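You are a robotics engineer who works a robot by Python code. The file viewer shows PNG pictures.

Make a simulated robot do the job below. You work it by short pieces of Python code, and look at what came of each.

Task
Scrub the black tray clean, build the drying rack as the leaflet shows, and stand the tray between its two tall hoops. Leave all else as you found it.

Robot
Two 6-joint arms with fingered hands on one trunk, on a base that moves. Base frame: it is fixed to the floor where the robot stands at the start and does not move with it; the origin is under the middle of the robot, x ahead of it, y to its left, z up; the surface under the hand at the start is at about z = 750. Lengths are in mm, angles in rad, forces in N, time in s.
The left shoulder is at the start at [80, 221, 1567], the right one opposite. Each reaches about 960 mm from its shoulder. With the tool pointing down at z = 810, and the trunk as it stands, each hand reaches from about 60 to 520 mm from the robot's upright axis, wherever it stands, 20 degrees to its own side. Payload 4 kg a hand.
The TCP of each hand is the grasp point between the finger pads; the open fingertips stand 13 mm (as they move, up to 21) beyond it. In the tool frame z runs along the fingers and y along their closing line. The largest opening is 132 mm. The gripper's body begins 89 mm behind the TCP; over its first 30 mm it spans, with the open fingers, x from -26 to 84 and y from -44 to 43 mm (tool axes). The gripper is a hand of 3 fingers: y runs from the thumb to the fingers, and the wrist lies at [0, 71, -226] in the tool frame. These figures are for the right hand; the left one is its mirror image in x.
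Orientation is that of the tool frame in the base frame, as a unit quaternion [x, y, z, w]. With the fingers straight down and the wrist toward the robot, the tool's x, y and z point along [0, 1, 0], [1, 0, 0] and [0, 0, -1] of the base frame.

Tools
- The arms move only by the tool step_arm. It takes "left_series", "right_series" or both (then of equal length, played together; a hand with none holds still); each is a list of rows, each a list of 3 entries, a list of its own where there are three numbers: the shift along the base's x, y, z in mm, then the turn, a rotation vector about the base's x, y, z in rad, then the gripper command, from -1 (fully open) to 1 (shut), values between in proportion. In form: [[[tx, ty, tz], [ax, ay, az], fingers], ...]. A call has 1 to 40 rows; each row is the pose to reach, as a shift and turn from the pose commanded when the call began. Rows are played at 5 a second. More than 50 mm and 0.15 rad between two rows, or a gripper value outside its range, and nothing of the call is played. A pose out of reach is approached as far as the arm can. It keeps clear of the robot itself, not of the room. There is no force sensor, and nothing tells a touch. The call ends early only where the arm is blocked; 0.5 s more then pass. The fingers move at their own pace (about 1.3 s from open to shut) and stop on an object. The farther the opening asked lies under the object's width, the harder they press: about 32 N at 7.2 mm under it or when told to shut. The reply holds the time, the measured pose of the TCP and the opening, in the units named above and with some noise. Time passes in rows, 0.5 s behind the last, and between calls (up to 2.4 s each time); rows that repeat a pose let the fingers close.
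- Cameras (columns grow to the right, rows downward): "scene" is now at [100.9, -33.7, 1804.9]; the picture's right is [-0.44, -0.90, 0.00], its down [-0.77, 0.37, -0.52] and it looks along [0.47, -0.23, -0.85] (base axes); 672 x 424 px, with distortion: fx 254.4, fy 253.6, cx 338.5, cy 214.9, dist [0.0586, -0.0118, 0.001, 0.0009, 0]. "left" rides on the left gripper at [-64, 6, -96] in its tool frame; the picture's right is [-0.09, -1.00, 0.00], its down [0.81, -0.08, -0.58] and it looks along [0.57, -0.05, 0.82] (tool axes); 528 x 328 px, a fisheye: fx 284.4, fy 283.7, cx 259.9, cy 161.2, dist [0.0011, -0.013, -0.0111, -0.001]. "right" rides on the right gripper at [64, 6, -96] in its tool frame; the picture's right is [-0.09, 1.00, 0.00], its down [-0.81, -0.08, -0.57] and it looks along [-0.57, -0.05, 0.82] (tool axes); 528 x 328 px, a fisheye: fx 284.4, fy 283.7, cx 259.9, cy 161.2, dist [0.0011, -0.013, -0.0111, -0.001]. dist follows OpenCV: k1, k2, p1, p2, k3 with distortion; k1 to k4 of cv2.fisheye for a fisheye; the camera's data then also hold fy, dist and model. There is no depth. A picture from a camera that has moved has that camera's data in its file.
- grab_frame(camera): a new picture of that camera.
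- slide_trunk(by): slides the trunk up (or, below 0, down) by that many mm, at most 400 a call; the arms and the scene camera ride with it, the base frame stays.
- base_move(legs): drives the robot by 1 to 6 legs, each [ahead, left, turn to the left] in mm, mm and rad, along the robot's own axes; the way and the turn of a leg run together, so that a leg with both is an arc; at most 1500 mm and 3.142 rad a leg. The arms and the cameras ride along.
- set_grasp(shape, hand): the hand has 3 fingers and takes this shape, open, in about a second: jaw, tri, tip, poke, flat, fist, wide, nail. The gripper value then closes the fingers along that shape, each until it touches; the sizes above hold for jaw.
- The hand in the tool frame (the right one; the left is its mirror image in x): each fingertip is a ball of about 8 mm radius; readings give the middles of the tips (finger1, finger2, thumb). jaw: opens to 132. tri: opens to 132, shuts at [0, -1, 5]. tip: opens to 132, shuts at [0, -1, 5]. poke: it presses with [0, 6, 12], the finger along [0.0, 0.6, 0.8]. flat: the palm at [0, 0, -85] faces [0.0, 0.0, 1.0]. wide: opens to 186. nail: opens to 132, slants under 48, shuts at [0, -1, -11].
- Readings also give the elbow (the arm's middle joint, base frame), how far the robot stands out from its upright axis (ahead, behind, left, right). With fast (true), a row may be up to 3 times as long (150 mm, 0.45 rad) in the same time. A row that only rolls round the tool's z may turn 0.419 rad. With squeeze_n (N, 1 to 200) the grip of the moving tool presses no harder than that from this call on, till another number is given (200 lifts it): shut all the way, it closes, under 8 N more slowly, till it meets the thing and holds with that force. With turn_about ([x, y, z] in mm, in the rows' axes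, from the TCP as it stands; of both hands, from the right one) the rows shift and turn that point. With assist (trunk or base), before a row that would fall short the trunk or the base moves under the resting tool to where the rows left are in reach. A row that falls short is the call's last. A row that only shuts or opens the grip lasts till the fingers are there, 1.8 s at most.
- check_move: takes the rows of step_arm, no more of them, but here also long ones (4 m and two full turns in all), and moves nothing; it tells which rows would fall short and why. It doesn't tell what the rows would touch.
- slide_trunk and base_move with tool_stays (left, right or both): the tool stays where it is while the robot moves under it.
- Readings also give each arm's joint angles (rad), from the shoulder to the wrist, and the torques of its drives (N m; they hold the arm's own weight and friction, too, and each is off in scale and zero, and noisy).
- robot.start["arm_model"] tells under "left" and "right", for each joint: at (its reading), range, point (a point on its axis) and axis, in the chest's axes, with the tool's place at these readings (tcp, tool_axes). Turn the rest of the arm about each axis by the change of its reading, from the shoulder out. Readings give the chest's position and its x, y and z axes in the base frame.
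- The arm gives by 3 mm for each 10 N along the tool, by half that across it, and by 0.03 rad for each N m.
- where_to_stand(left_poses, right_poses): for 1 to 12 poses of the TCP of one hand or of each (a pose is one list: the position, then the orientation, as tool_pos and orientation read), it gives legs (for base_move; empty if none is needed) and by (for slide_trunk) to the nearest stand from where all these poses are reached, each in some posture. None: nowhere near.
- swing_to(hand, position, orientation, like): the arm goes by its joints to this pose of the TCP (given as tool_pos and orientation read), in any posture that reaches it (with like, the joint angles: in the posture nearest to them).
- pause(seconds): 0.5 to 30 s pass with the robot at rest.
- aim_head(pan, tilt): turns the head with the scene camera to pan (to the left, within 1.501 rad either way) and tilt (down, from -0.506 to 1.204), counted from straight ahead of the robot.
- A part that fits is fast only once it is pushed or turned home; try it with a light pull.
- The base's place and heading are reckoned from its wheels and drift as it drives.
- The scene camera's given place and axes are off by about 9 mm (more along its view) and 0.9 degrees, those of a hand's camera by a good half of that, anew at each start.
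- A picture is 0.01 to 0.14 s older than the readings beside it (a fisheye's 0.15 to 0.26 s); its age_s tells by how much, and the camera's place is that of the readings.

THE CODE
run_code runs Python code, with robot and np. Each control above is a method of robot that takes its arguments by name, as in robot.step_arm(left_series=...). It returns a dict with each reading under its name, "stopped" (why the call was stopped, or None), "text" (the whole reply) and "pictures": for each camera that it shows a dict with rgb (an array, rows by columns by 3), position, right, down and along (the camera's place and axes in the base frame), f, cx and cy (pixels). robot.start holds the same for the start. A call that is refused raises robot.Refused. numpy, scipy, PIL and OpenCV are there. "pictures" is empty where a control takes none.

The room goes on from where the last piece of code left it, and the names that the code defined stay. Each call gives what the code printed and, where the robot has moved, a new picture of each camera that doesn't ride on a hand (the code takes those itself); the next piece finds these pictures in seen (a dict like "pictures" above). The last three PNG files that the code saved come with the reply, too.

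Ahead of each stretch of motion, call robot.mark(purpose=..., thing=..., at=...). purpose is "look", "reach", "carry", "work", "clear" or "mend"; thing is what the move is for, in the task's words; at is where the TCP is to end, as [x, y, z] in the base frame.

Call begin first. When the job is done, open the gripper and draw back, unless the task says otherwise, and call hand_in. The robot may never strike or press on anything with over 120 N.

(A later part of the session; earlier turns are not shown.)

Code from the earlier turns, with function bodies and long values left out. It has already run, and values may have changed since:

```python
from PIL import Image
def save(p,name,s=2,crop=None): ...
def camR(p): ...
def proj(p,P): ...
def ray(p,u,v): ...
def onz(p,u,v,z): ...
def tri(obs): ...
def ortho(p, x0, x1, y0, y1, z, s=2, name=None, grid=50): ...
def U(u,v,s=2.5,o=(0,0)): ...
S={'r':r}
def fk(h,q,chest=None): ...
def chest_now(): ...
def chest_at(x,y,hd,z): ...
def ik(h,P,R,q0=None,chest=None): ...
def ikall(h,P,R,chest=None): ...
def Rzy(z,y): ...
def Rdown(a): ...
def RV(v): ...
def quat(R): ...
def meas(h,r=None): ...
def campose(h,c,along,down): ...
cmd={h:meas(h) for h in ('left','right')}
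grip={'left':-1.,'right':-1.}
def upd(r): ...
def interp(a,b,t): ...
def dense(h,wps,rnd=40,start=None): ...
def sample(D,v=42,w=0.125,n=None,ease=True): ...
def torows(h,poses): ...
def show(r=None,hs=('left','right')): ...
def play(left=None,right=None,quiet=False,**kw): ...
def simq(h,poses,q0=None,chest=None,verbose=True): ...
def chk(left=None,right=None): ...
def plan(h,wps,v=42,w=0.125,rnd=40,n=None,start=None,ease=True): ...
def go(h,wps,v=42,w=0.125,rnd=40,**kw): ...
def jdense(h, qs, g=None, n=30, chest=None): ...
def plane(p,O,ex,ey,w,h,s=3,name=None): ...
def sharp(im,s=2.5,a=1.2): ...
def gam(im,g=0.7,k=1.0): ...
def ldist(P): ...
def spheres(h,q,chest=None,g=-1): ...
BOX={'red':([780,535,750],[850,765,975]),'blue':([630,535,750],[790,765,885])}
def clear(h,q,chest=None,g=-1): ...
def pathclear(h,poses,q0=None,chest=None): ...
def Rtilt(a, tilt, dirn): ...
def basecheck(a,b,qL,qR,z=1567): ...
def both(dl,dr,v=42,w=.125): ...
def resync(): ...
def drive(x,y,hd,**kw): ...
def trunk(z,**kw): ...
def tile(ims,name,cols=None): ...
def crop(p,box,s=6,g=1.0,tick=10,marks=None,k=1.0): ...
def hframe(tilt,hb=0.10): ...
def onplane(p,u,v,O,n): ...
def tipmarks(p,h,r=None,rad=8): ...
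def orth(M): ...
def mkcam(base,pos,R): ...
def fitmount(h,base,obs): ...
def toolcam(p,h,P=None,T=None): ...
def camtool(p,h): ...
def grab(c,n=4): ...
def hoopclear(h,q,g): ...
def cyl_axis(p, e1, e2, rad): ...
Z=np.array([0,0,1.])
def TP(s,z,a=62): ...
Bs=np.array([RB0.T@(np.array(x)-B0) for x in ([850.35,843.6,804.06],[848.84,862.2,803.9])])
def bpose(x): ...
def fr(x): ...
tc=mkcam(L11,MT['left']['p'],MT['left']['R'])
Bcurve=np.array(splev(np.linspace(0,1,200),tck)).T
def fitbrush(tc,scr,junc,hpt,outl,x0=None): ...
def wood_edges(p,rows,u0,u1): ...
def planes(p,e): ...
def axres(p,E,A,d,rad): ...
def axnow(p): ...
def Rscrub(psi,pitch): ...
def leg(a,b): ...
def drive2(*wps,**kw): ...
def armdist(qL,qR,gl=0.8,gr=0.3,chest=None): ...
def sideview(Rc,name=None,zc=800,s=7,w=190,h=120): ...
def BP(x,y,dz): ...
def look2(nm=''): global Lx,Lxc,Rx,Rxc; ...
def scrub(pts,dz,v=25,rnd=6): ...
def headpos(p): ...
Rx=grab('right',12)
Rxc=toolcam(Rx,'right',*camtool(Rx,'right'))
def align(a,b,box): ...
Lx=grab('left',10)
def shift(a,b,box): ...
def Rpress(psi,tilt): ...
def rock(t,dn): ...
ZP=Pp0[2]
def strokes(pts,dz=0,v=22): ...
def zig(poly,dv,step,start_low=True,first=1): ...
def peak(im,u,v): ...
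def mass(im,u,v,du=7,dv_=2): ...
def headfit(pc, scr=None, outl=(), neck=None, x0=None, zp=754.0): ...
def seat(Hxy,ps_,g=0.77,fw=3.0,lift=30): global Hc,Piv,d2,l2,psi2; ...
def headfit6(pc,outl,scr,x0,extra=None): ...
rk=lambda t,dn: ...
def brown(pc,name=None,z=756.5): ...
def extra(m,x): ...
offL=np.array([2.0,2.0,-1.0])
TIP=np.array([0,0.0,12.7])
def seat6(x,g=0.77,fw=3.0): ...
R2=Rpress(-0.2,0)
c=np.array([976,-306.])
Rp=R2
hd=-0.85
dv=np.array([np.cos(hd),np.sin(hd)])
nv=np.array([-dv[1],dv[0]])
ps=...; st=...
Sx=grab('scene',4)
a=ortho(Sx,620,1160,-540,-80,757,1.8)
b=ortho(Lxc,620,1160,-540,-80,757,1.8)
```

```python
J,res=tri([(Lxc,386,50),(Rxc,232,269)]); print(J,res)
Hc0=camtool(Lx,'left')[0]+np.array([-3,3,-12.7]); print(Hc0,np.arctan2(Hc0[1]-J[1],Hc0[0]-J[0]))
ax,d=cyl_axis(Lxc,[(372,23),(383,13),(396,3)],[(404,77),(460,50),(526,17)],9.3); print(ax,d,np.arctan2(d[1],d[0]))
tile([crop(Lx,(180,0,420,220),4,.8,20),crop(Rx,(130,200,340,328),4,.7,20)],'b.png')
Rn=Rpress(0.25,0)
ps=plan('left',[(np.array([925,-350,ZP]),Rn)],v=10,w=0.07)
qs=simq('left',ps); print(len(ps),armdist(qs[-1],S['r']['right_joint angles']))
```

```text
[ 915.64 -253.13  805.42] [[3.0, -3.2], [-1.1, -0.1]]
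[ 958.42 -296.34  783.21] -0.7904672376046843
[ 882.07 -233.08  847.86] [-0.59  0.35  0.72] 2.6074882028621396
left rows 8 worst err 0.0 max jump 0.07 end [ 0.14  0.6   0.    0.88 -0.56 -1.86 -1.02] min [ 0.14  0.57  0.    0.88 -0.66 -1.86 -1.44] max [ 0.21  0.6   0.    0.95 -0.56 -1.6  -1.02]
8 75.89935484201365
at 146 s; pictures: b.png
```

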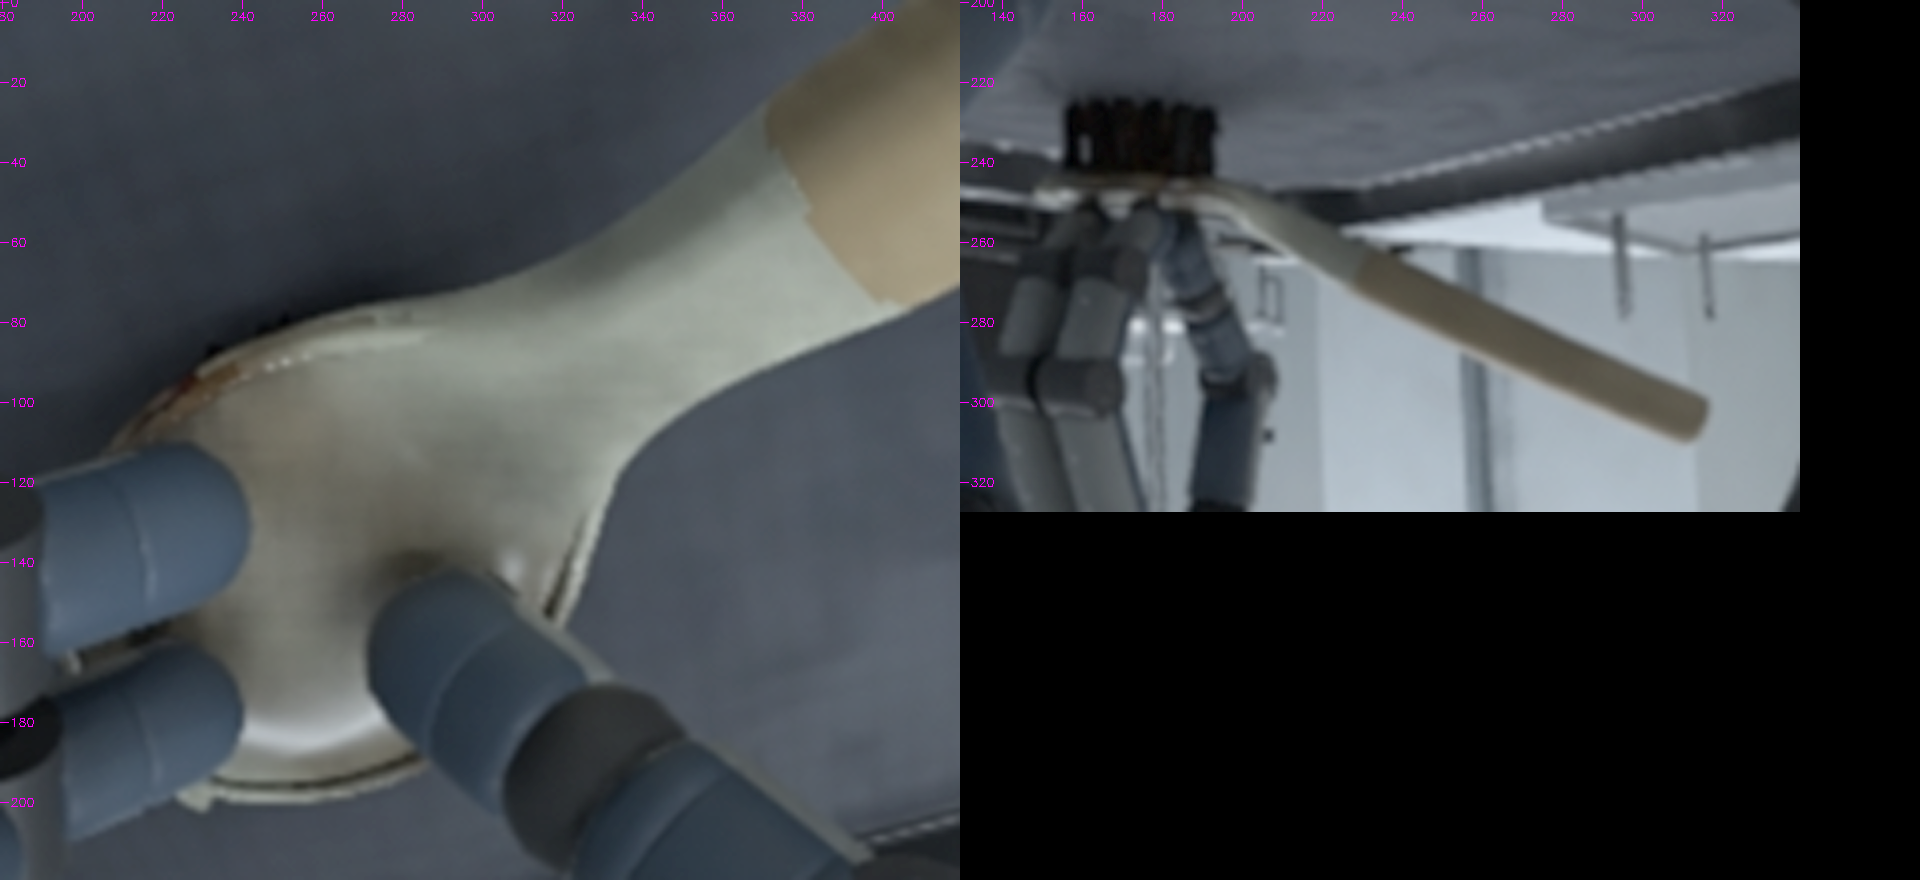

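```python
Rn=Rpress(0.2,0)
robot.mark(purpose='work',thing='brush on the black tray',at=[915,-345,793])
ps=plan('left',[(np.array([915,-345,ZP]),Rn)],v=11,w=0.07)
play(left=ps); look2()
Image.fromarray(brown(Lxc)).save('b.png')
```

```text
NOTE ["left joints allow a turn about the tool's z of: [1.92, -0.349]"]
left t 147.5 pos [ 915.9 -343.4  796.3] err [0.9 1.6 3.4] rot [-0.003, 0.003, -0.008] gap 15.2 q [ 0.14  0.55  0.    0.99 -0.58 -1.87 -1.11] tq [-1.46 11.04  0.63  3.05  0.6  -0.2  -0.12]
cam-derived minus cmd [2.44 1.55 2.7 ] [0.49 0.08 2.4 ] [[-12.5, 13.3, 3.5], [11.8, 12.8, 5.1], [-0.2, -15.3, 3.0]]
at 147 s; pictures: scene, a.png, b.png
```

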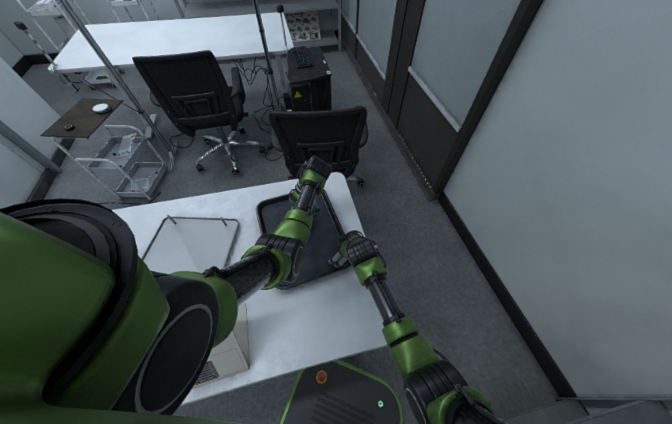

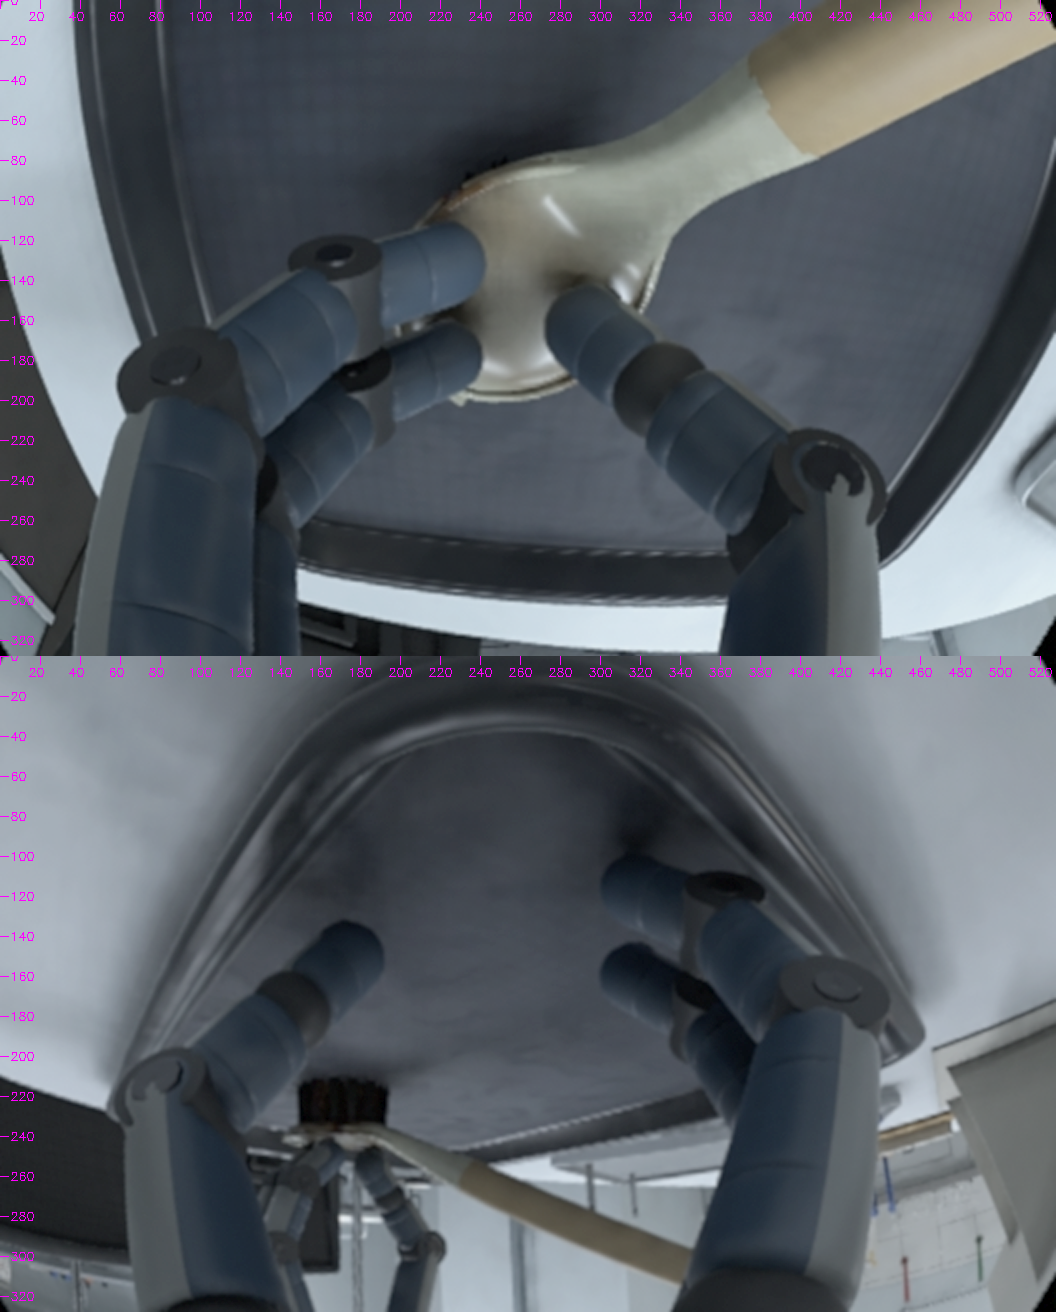

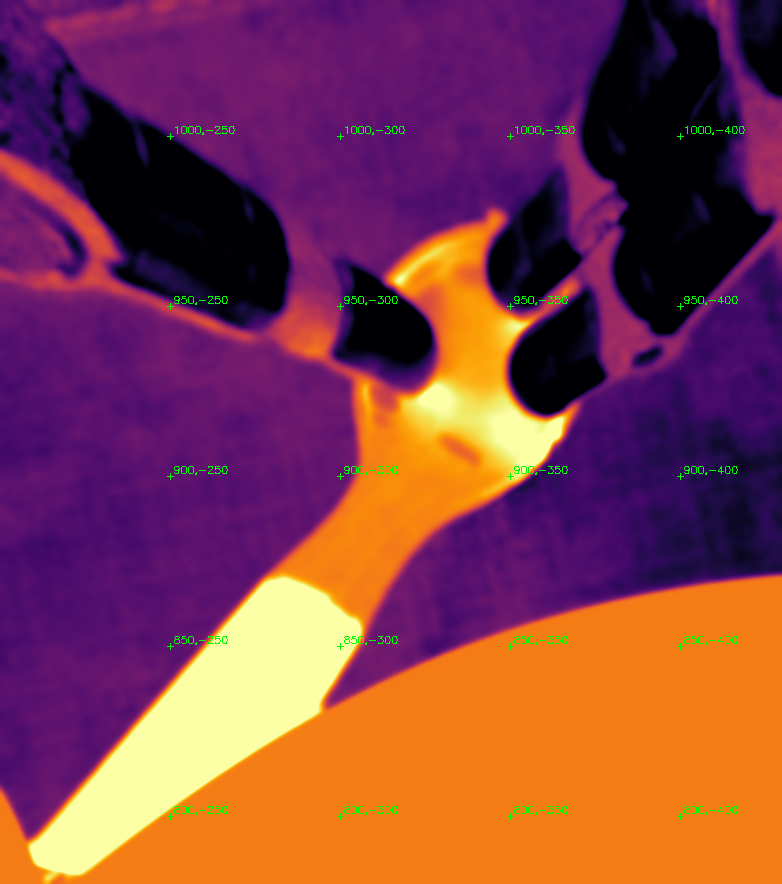

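```python
J,res=tri([(Lxc,386,51),(Rxc,231,263)]); print(J,res)
Pc,Tc=camtool(Lx,'left'); Hc0=Pc+Tc@np.array([-3,-3,12.7]); hb=np.arctan2(Hc0[1]-J[1],Hc0[0]-J[0]); print(Hc0,hb)
hb=-0.44
f_=np.array([np.cos(hb),np.sin(hb),0])
P0=cmd['left'][0].copy(); R0=cmd['left'][1]
ps=[(P0+Z*2.5,R0,0.77)]
for t in (0.08,0.2,0.32,0.43,0.51):
    a,b=41.5,37
    ps.append((P0+Z*3+f_*(a*np.cos(t)-b*np.sin(t)-a)+Z*(a*np.sin(t)+b*np.cos(t)-b),R0,0.77))
Pg=np.r_[(Hc0-97.5*f_-offL)[:2],776.]
Rg=Rtilt(-np.pi/2+hb,0.06,hb)
ps+=plan('left',[(ps[-1][0]+Z*22-f_*6,None,0.7),(Pg+Z*34,Rg,0.5)],v=22,w=0.12,rnd=15,start=ps[-1])
simq('left',ps)
robot.mark(purpose='reach',thing='brush handle',at=Pg.round().tolist())
play(left=ps); look2()
```

```text
[ 859.01 -319.29  806.68] [[-0.0, 0.0], [0.0, 0.0]]
[ 913.94 -341.55  782.82] -0.38506837757078766
left rows 14 worst err 0.0 max jump 0.11 end [ 0.12  0.09  0.    1.68 -0.7  -1.63 -1.71] min [ 0.12  0.09  0.    0.98 -0.7  -1.98 -1.71] max [ 0.14  0.55  0.    1.68 -0.58 -1.63 -1.09]
NOTE ["left joints allow a turn about the tool's z of: [1.222, -0.524]"]
left t 151.0 pos [ 821.9 -301.8  808.9] err [-1.83  0.22 -1.1 ] rot [-0.005, 0.002, -0.004] gap 32.3 q [ 0.12  0.09  0.    1.69 -0.69 -1.63 -1.72] tq [ 0.23  8.52  0.53  5.53 -0.55  0.22 -0.07]
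cam-derived minus cmd [ 1.46  0.58 -0.93] [0.57 0.13 2.76] [[-12.2, 24.3, 6.4], [11.6, 23.6, 5.2], [0.7, -25.6, 4.5]]
at 151 s; pictures: scene, a.png
```

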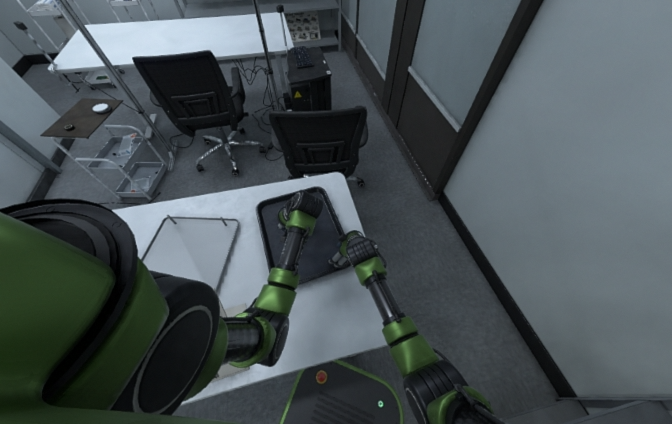

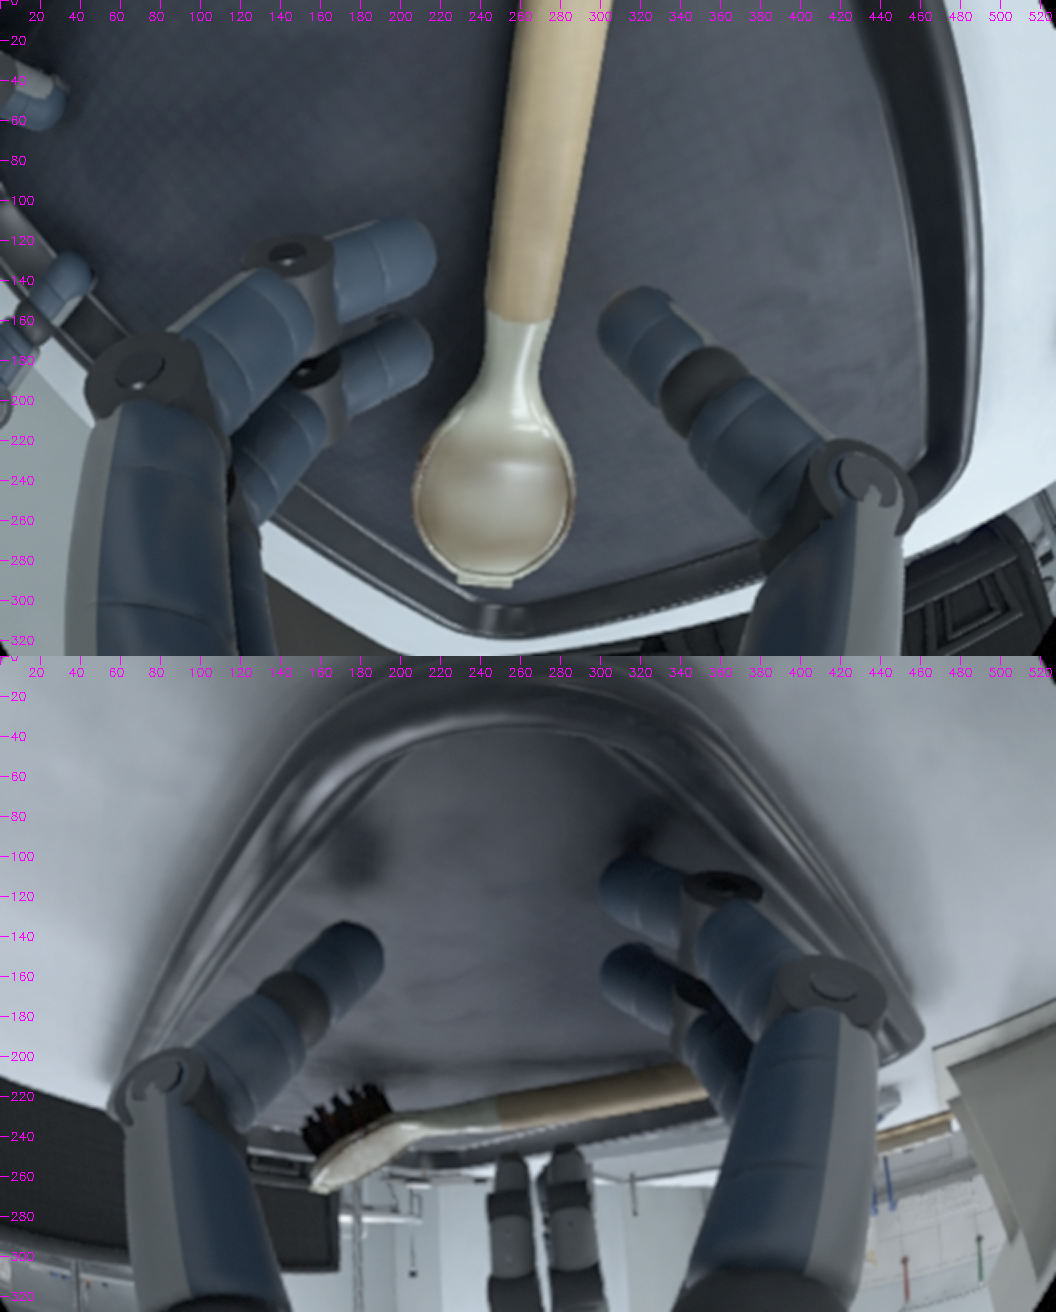

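```python
E=wood_edges(Lx,range(4,150,6),225,325)
ax,d=cyl_axis(Lxc,*E,9.3); d=d*np.sign(d[0]); print(ax,d,np.arctan2(d[1],d[0]))
J,res=tri([(Lxc,259.5,159),(Rxc,248,227.5)]); print(J,res)
Pc,Tc=camtool(Lx,'left'); print(Pc)
Ja=ax+d*((J-ax)@d); print('junction on axis',Ja,'pinch',Ja-13*d)
tile([crop(Lx,(180,100,340,300),4,.8,20),crop(Rx,(140,190,370,300),5,.7,10)],'b.png')
```

```text
[ 796.74 -282.92  781.76] [ 0.85 -0.43  0.3 ] -0.47211648748129986
[ 847.82 -307.96  773.42] [[0.2, -2.7], [-1.1, 1.0]]
[ 825.19 -301.44  809.07]
junction on axis [ 840.6  -305.32  797.42] pinch [ 829.57 -299.69  793.48]
at 151 s; pictures: none, as the robot has not moved
```

```python
L_,R_=E
cl=[((a[0]+b[0])/2,a[1]) for a,b in zip(L_,R_)]
n1=np.linalg.svd(np.array([ray(Lxc,*x) for x in cl[8:]]))[2][-1]
im=Rx['rgb'].astype(float); c=(im[...,0]-im[...,2])/(im.sum(2)+1); cr=[]
for u in range(254,340,6):
    x=c[195:250,u]; th=(x.max()+np.percentile(x,15))/2; idx=np.where(x>th)[0]; cr.append((u,195+(idx[0]+idx[-1])/2)); 
print(cr)
n2=np.linalg.svd(np.array([ray(Rxc,*x) for x in cr]))[2][-1]
d=np.cross(n1,n2); d/=np.linalg.norm(d); d*=np.sign(d[0])
ax=np.linalg.solve(np.array([n1,n2,d]),[n1@Lxc['position'],n2@Rxc['position'],d@J]); print(ax,d,np.arctan2(d[1],d[0]),'pinch',ax-13*d)
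display=crop(Rx,(140,190,370,300),5,.7,10,marks=cr+list(tipmarks(Rxc,'left')))
Image.fromarray(display).save('b.png')
```

```text
[(254, np.float64(227.5)), (260, np.float64(226.5)), (266, np.float64(226.0)), (272, np.float64(225.0)), (278, np.float64(224.0)), (284, np.float64(222.5)), (290, np.float64(222.0)), (296, np.float64(221.5)), (302, np.float64(220.5)), (308, np.float64(219.0)), (314, np.float64(218.0)), (320, np.float64(217.0)), (326, np.float64(216.0)), (332, np.float64(214.5)), (338, np.float64(214.0))]
[ 848.49 -306.56  773.07] [ 0.91 -0.42  0.06] -0.43162414601422805 pinch [ 836.71 -301.13  772.25]
at 151 s; pictures: b.png
```

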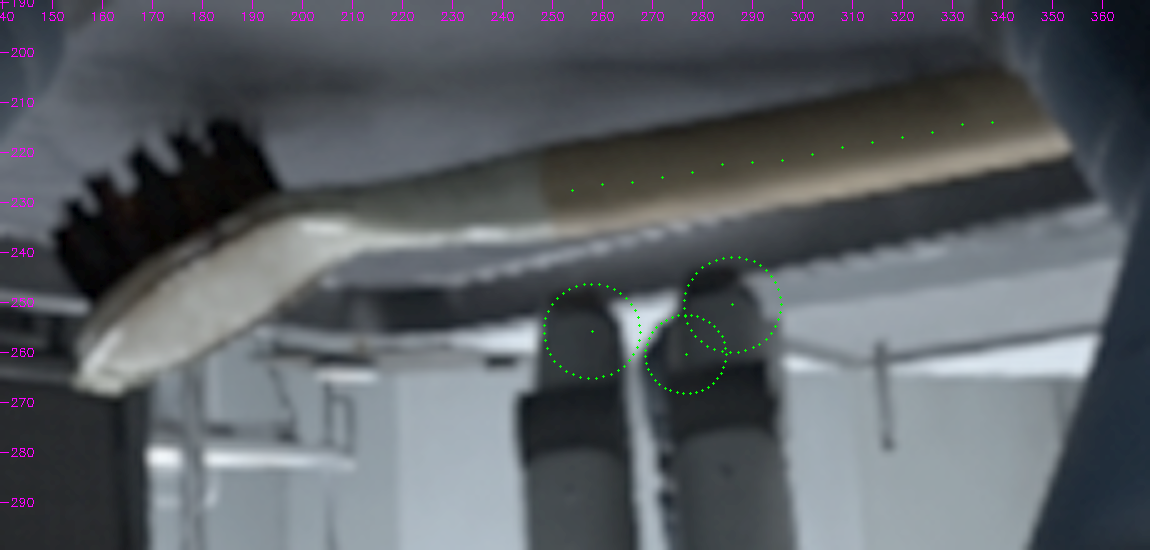

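```python
hb=-0.432; Rg=Rtilt(-np.pi/2+hb,0.06,hb)
Pg=np.array([836.7-1.5,-301.1-0.7,774.7])
robot.mark(purpose='reach',thing='brush handle',at=Pg.round().tolist())
go('left',[(np.r_[Pg[:2],792],Rg,0.5),(Pg,Rg,0.5)],v=14,rnd=8)
look2()
Image.fromarray(crop(Rx,(140,170,370,300),5,.7,10,marks=cr+list(tipmarks(Rxc,'left')))).save('b.png')
```

```text
NOTE ["left joints allow a turn about the tool's z of: [1.222, -0.698]"]
left t 152.2 pos [ 833.5 -301.8  774.7] err [-1.7  0.   0. ] rot [-0.004, 0.006, -0.004] gap 32.3 q [ 0.13  0.11  0.    1.55 -0.69 -1.55 -1.65] tq [ 0.21  8.32  0.61  5.22 -0.63  0.18 -0.02]
cam-derived minus cmd [ 2.11  1.07 -1.66] [0.73 0.18 2.35] [[-12.2, 24.3, 6.4], [11.6, 23.6, 5.2], [0.7, -25.6, 4.5]]
at 152 s; pictures: scene, a.png, b.png
```

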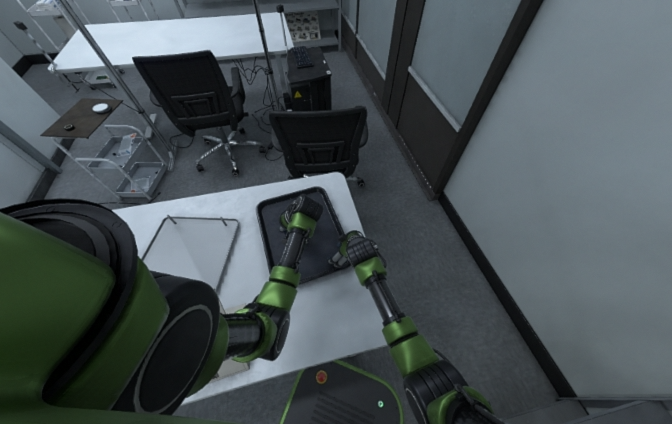

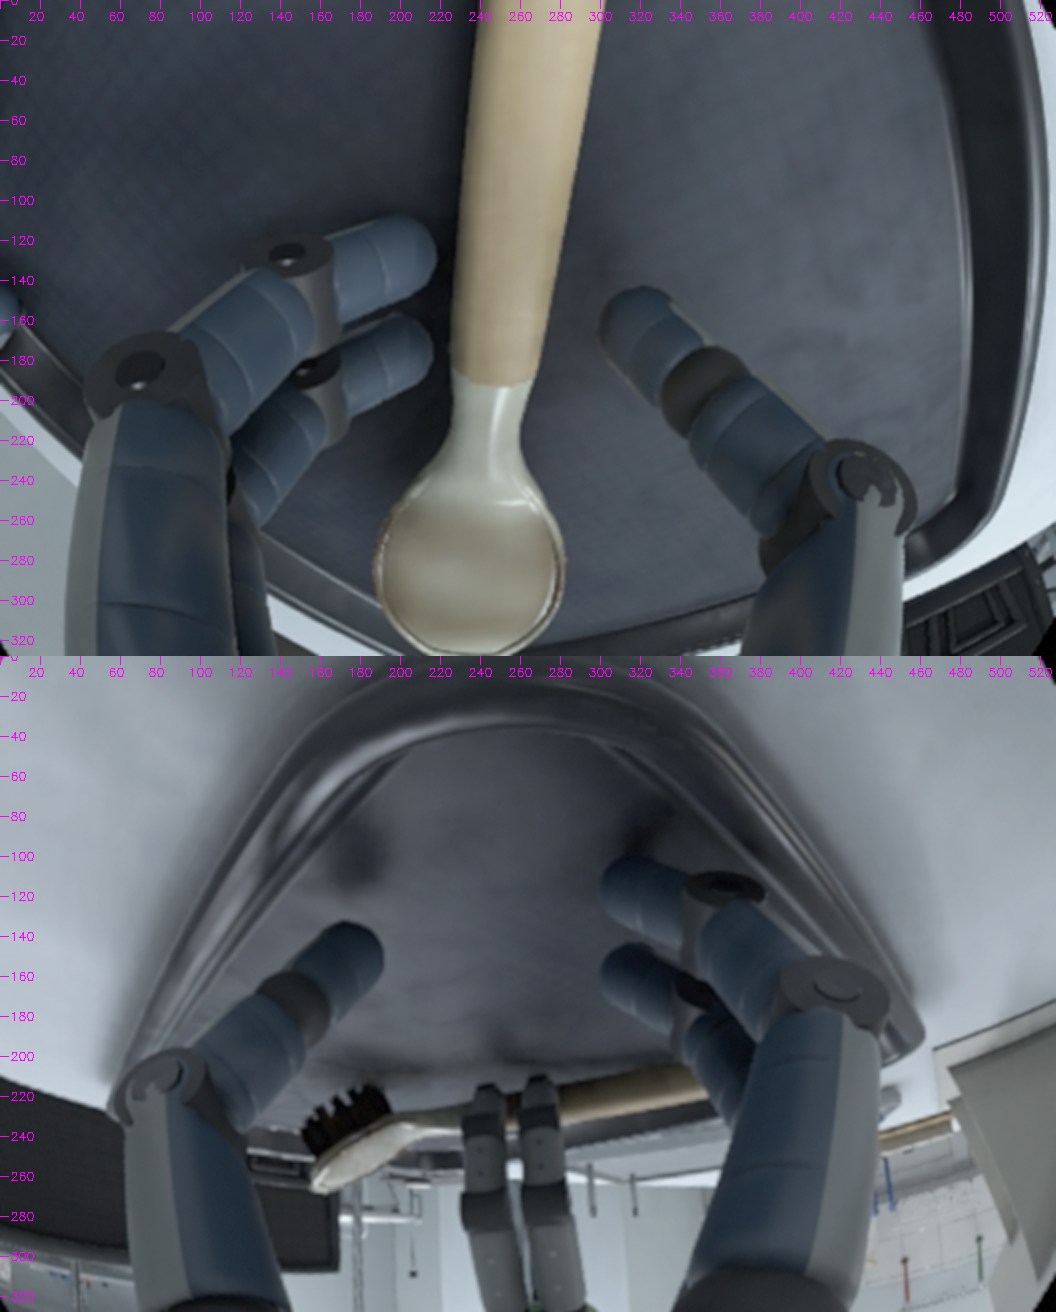

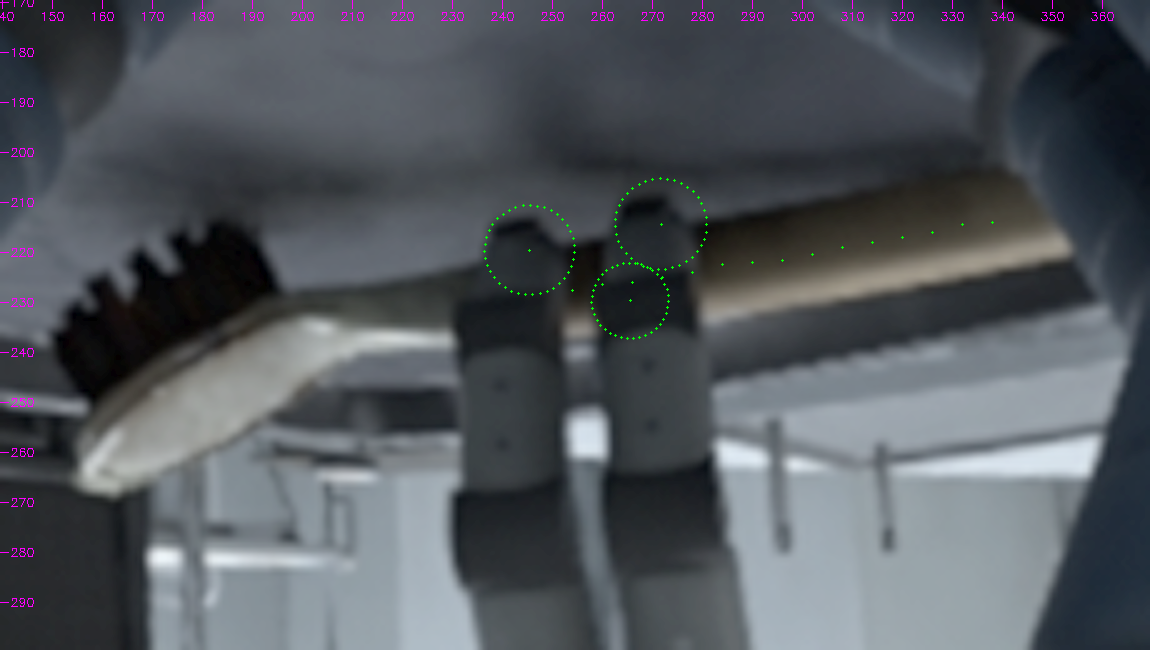

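```python
axnow(Lx)
E=wood_edges(Lx,range(4,150,6),215,320)
cl=[((a[0]+b[0])/2,a[1]) for a,b in zip(*E)]
n1b=np.linalg.svd(np.array([ray(Lxc,*x) for x in cl[4:]]))[2][-1]
d2=np.cross(n1b,n2); d2/=np.linalg.norm(d2); d2*=np.sign(d2[0])
ax2=np.linalg.solve(np.array([n1b,n2,d2]),[n1b@Lxc['position'],n2@Rxc['position'],d2@J]); Pc,Tc=camtool(Lx,'left')
print(ax2,d2,Tc.T@(ax2-13*d2-Pc))
# width based
for a,b in list(zip(*E))[::4]:
    ra,rb=ray(tc,*a),ray(tc,*b); ang=np.arccos(ra@rb); D=9.3/np.sin(ang/2); m=(ra+rb)/np.linalg.norm(ra+rb); print(a[1],round(b[0]-a[0],1),tc['position']+m*D)
```

```text
axis [-1.   -0.03 -0.01] [array([-40.  ,   0.93,  -2.91]), array([ 0.  ,  2.26, -2.54])]
[ 847.72 -308.2   773.13] [ 0.89 -0.45  0.07] [-0.41  1.95  0.83]
4 63.9 [-60.44   0.22  -3.65]
28 63.0 [-52.93   0.52  -4.22]
52 60.8 [-45.09   0.72  -3.54]
76 58.9 [-37.13   1.    -3.78]
100 56.6 [-28.61   1.31  -3.64]
124 54.0 [-19.44   1.56  -3.48]
148 51.8 [-10.01   1.87  -4.29]
at 152 s; pictures: none, as the robot has not moved
```

```python
out=[]
for k,v in list(globals().items()):
    if isinstance(v,dict) and v.get('cam')=='left' and 'r' in v and not k.endswith('c'):
        r=v['r']; out.append((r['t'],k,r['left_tool_pos'],r['left_finger_gap']))
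for o in sorted(out):
    print(o,end=' ')
    try: axnow(globals()[o[1]])
    except Exception as e: print('-')
```

```text
(15.8, 'L5', [800.8, 856.4, 830.2], 84.1) axis [-0.07  0.05  1.  ] [array([-40.  ,   4.01, -48.18]), array([   0.  ,  -25.08, -621.07])]
(19.0, 'L6', [821.0, 851.0, 791.3], 12.5) -
(21.1, 'L7', [766.4, 867.0, 838.4], 65.5) axis [-0.82  0.43 -0.38] [array([-40.  ,  -5.13,  62.33]), array([  0.  , -26.1 ,  80.81])]
(25.6, 'L8', [811.1, 846.8, 834.7], 66.0) -
(27.3, 'L9', [758.5, 855.0, 816.5], 43.8) axis [-0.99 -0.06 -0.12] [array([-40.  ,  -4.03,  36.14]), array([ 0.  , -1.74, 41.01])]
(31.3, 'L10', [769.9, 866.4, 768.7], 1.0) -
(33.9, 'L11', [770.6, 866.6, 772.6], 31.6) axis [-1.   -0.05 -0.02] [array([-40.  ,  -3.67,  -1.48]), array([ 0.  , -1.72, -0.54])]
(37.1, 'L12', [757.4, 861.1, 776.7], 16.6) axis [-1.   -0.03  0.02] [array([-40.  ,  -1.72,   4.44]), array([ 0.  , -0.58,  3.51])]
(39.0, 'L13', [759.0, 861.3, 821.5], 8.2) axis [-0.99 -0.04 -0.1 ] [array([-40.  ,  -6.81,  48.91]), array([ 0.  , -5.  , 53.03])]
(40.6, 'L14', [741.0, 858.5, 771.6], 31.8) axis [-1.   -0.   -0.02] [array([-40.  ,   0.01,   1.93]), array([0.  , 0.14, 2.74])]
(42.3, 'L15', [742.7, 857.5, 769.6], 22.9) axis [-1.   -0.01  0.03] [array([-40.  ,   0.4 ,  -3.04]), array([ 0.  ,  0.93, -4.13])]
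(43.8, 'L16', [740.9, 858.7, 810.9], 22.4) axis [-1.   -0.01 -0.04] [array([-40.  ,   0.26,  -1.86]), array([ 0.  ,  0.51, -0.18])]
(47.2, 'L17', [855.2, 730.9, 1169.6], 22.4) axis [-0.61  0.11 -0.78] [array([-40.  ,   1.17,  -7.8 ]), array([ 0.  , -5.98, 43.23])]
(57.2, 'L18', [795.5, -109.5, 1170.4], 21.7) axis [-0.69 -0.12  0.72] [array([-40.  ,   0.58, -11.06]), array([  0.  ,   7.41, -53.  ])]
(63.4, 'L19', [828.8, -429.3, 979.1], 21.2) -
(69.3, 'L20', [830.1, -234.6, 842.8], 21.0) axis [-0.99 -0.01  0.11] [array([-40.  ,  -1.63,  -5.94]), array([  0.  ,  -1.15, -10.23])]
(76.9, 'La', [817.6, -193.4, 807.1], 21.0) axis [-1.   -0.02  0.02] [array([-40.  ,  -1.37,  -0.23]), array([ 0.  , -0.72, -1.15])]
(88.6, 'Lb', [915.4, -331.4, 796.8], 11.1) -
(101.1, 'Ln_', [925.6, -318.8, 794.0], 10.8) -
(103.4, 'L', [927.5, -319.6, 796.0], 7.5) -
(108.9, 'Ly', [925.4, -349.8, 785.9], 7.7) -
(112.5, 'Lb2', [953.8, -289.2, 797.3], 14.5) -
(152.2, 'Lx', [833.5, -301.8, 774.7], 32.3) axis [-1.   -0.03 -0.01] [array([-40.  ,   0.93,  -2.91]), array([ 0.  ,  2.26, -2.54])]
at 152 s; pictures: none, as the robot has not moved
```

```python
Pg2=Pg+Rg@np.array([0,1.8,0])+Z*1.5
robot.mark(purpose='reach',thing='brush handle',at=Pg2.round().tolist())
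ps=[(Pg2,Rg,0.5),(Pg2,Rg,0.56),(Pg2,Rg,0.62),(Pg2,Rg,0.68),(Pg2,Rg,0.73),(Pg2,Rg,0.78)]
play(left=ps); Lx=grab('left',4); axnow(Lx)
```

```text
NOTE ["left joints allow a turn about the tool's z of: [1.222, -0.698]"]
left t 153.9 pos [ 833.9 -303.1  775.3] err [-0.55  0.33 -0.9 ] rot [-0.003, 0.001, -0.004] gap 21.7 q [ 0.13  0.12  0.    1.55 -0.69 -1.55 -1.65] tq [-0.14  8.41  0.56  5.55 -0.64  0.11 -0.05]
axis [-1.   -0.09 -0.01] [array([-40.  ,  -2.77,  -4.37]), array([ 0.  ,  1.03, -3.98])]
at 154 s; pictures: scene
```

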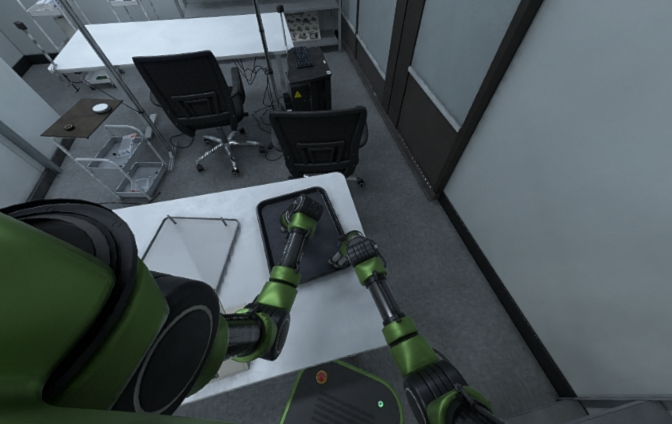

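```python
qR=[0.35,0.04,0,2.04,-0.17,-1.9,-0.25]
print('right park',fk('right',qR)[0])
robot.mark(purpose='carry',thing='brush back to its place',at=[830,-330,870])
dl=dense('left',[(Pg2+Z*85+np.array([0,-12,0]),Rg)])
dr=dense('right',[(cmd['right'][0]+np.array([-10,-20,85]),None)])
ps=both(dl,dr,v=16)
play(**ps); look2(); axnow(Lx)
```

```text
right park [ 503.48 -979.57  936.55]
NOTE ["left joints allow a turn about the tool's z of: [1.222, -0.349]", "right joints allow a turn about the tool's z of: [1.745, -0.524]"]
left t 156.0 pos [ 833.  -312.7  860.7] err [-1.45  2.73 -0.5 ] rot [-0.004, 0.004, -0.004] gap 21.7 q [ 0.1   0.15  0.    1.76 -0.7  -1.75 -1.78] tq [-0.62  9.35  0.6   5.59 -0.71  0.11 -0.08]
right t 156.0 pos [ 742.4 -457.3  855.7] err [ 0.4  0.7 -1.3] rot [0.0, 0.001, -0.002] gap 48.7 q [-0.68  0.18  0.    1.62 -0.17 -0.98 -2.21] tq [-1.18 14.28  0.56  9.22 -0.02  0.56  0.02]
cam-derived minus cmd [ 0.84  3.82 -2.26] [-0.39  0.89 -1.87] [[-12.2, 15.0, 4.5], [11.9, 16.3, 4.1], [0.5, -13.3, 1.7]]
axis [-0.99 -0.1  -0.02] [array([-40.  ,  -3.33,  -2.61]), array([ 0.  ,  0.6 , -1.68])]
at 156 s; pictures: scene, a.png
```

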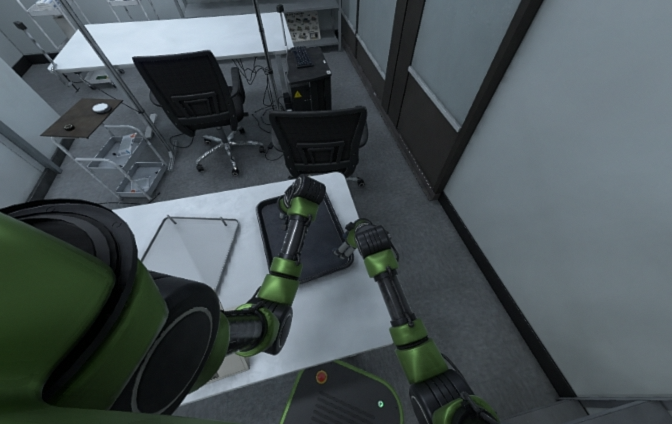

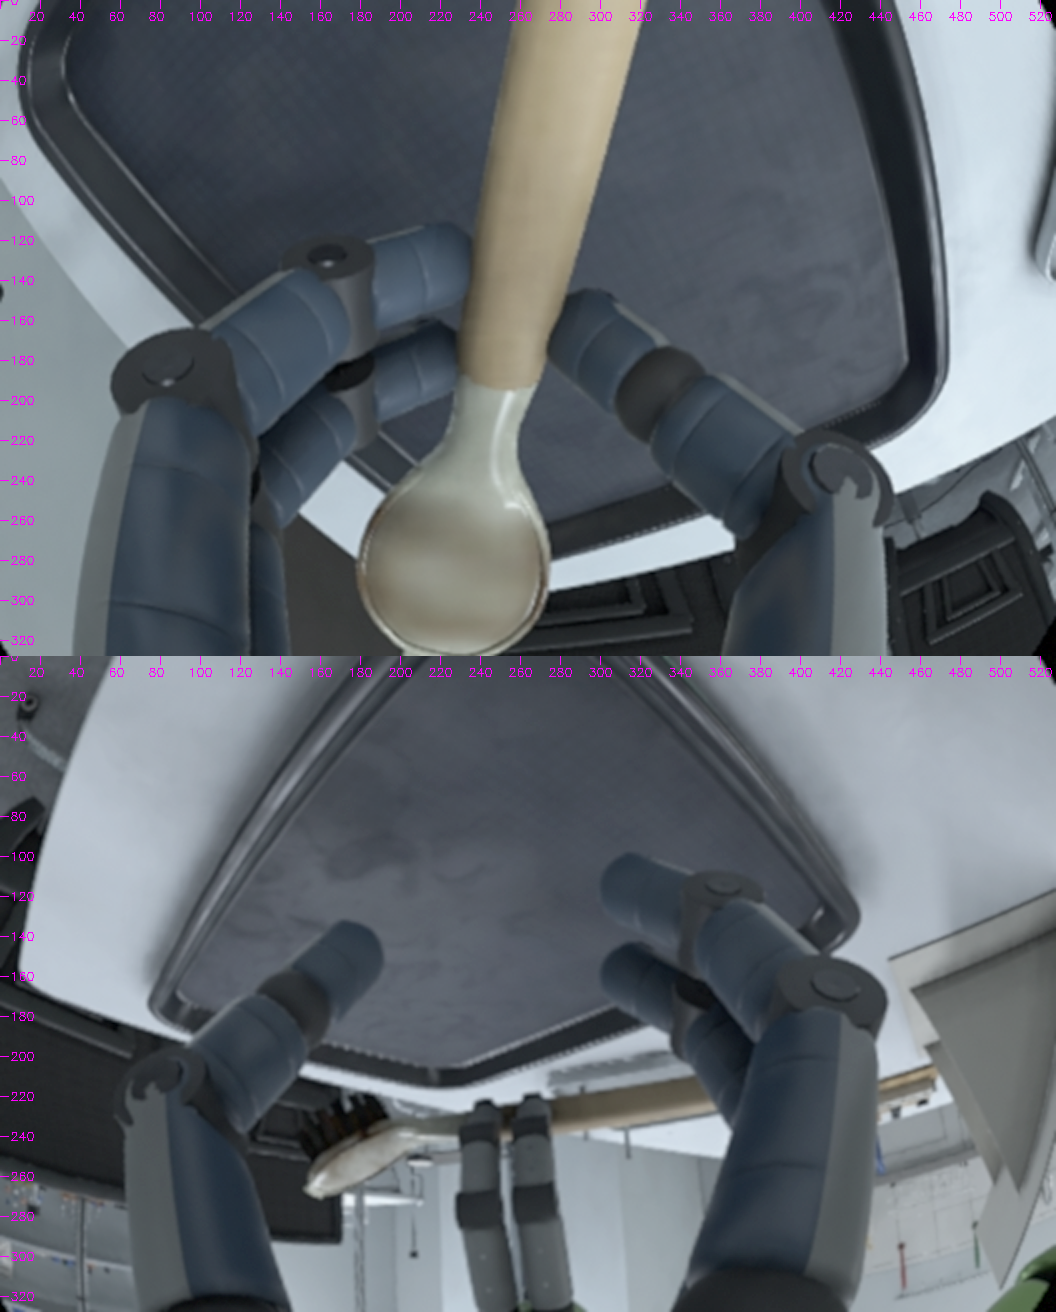

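```python
R8=grab('right',12); L8_=grab('left',12)
Rc=toolcam(R8,'right',*camtool(R8,'right')); Lc=toolcam(L8_,'left',*camtool(L8_,'left'))
def enh(im,lo=45,hi=125): return np.clip((im.astype(float)-lo)*255/(hi-lo),0,255).astype(np.uint8)
a=ortho(Rc,640,1120,-520,-120,756,2); b=ortho(Lc,640,1120,-520,-120,756,2)
tile([enh(a),enh(b)],'a.png')
tile([brown(Rc),brown(Lc)],'b.png')
trayR,trayL=Rc,Lc
```

```text
at 156 s; pictures: a.png, b.png
```

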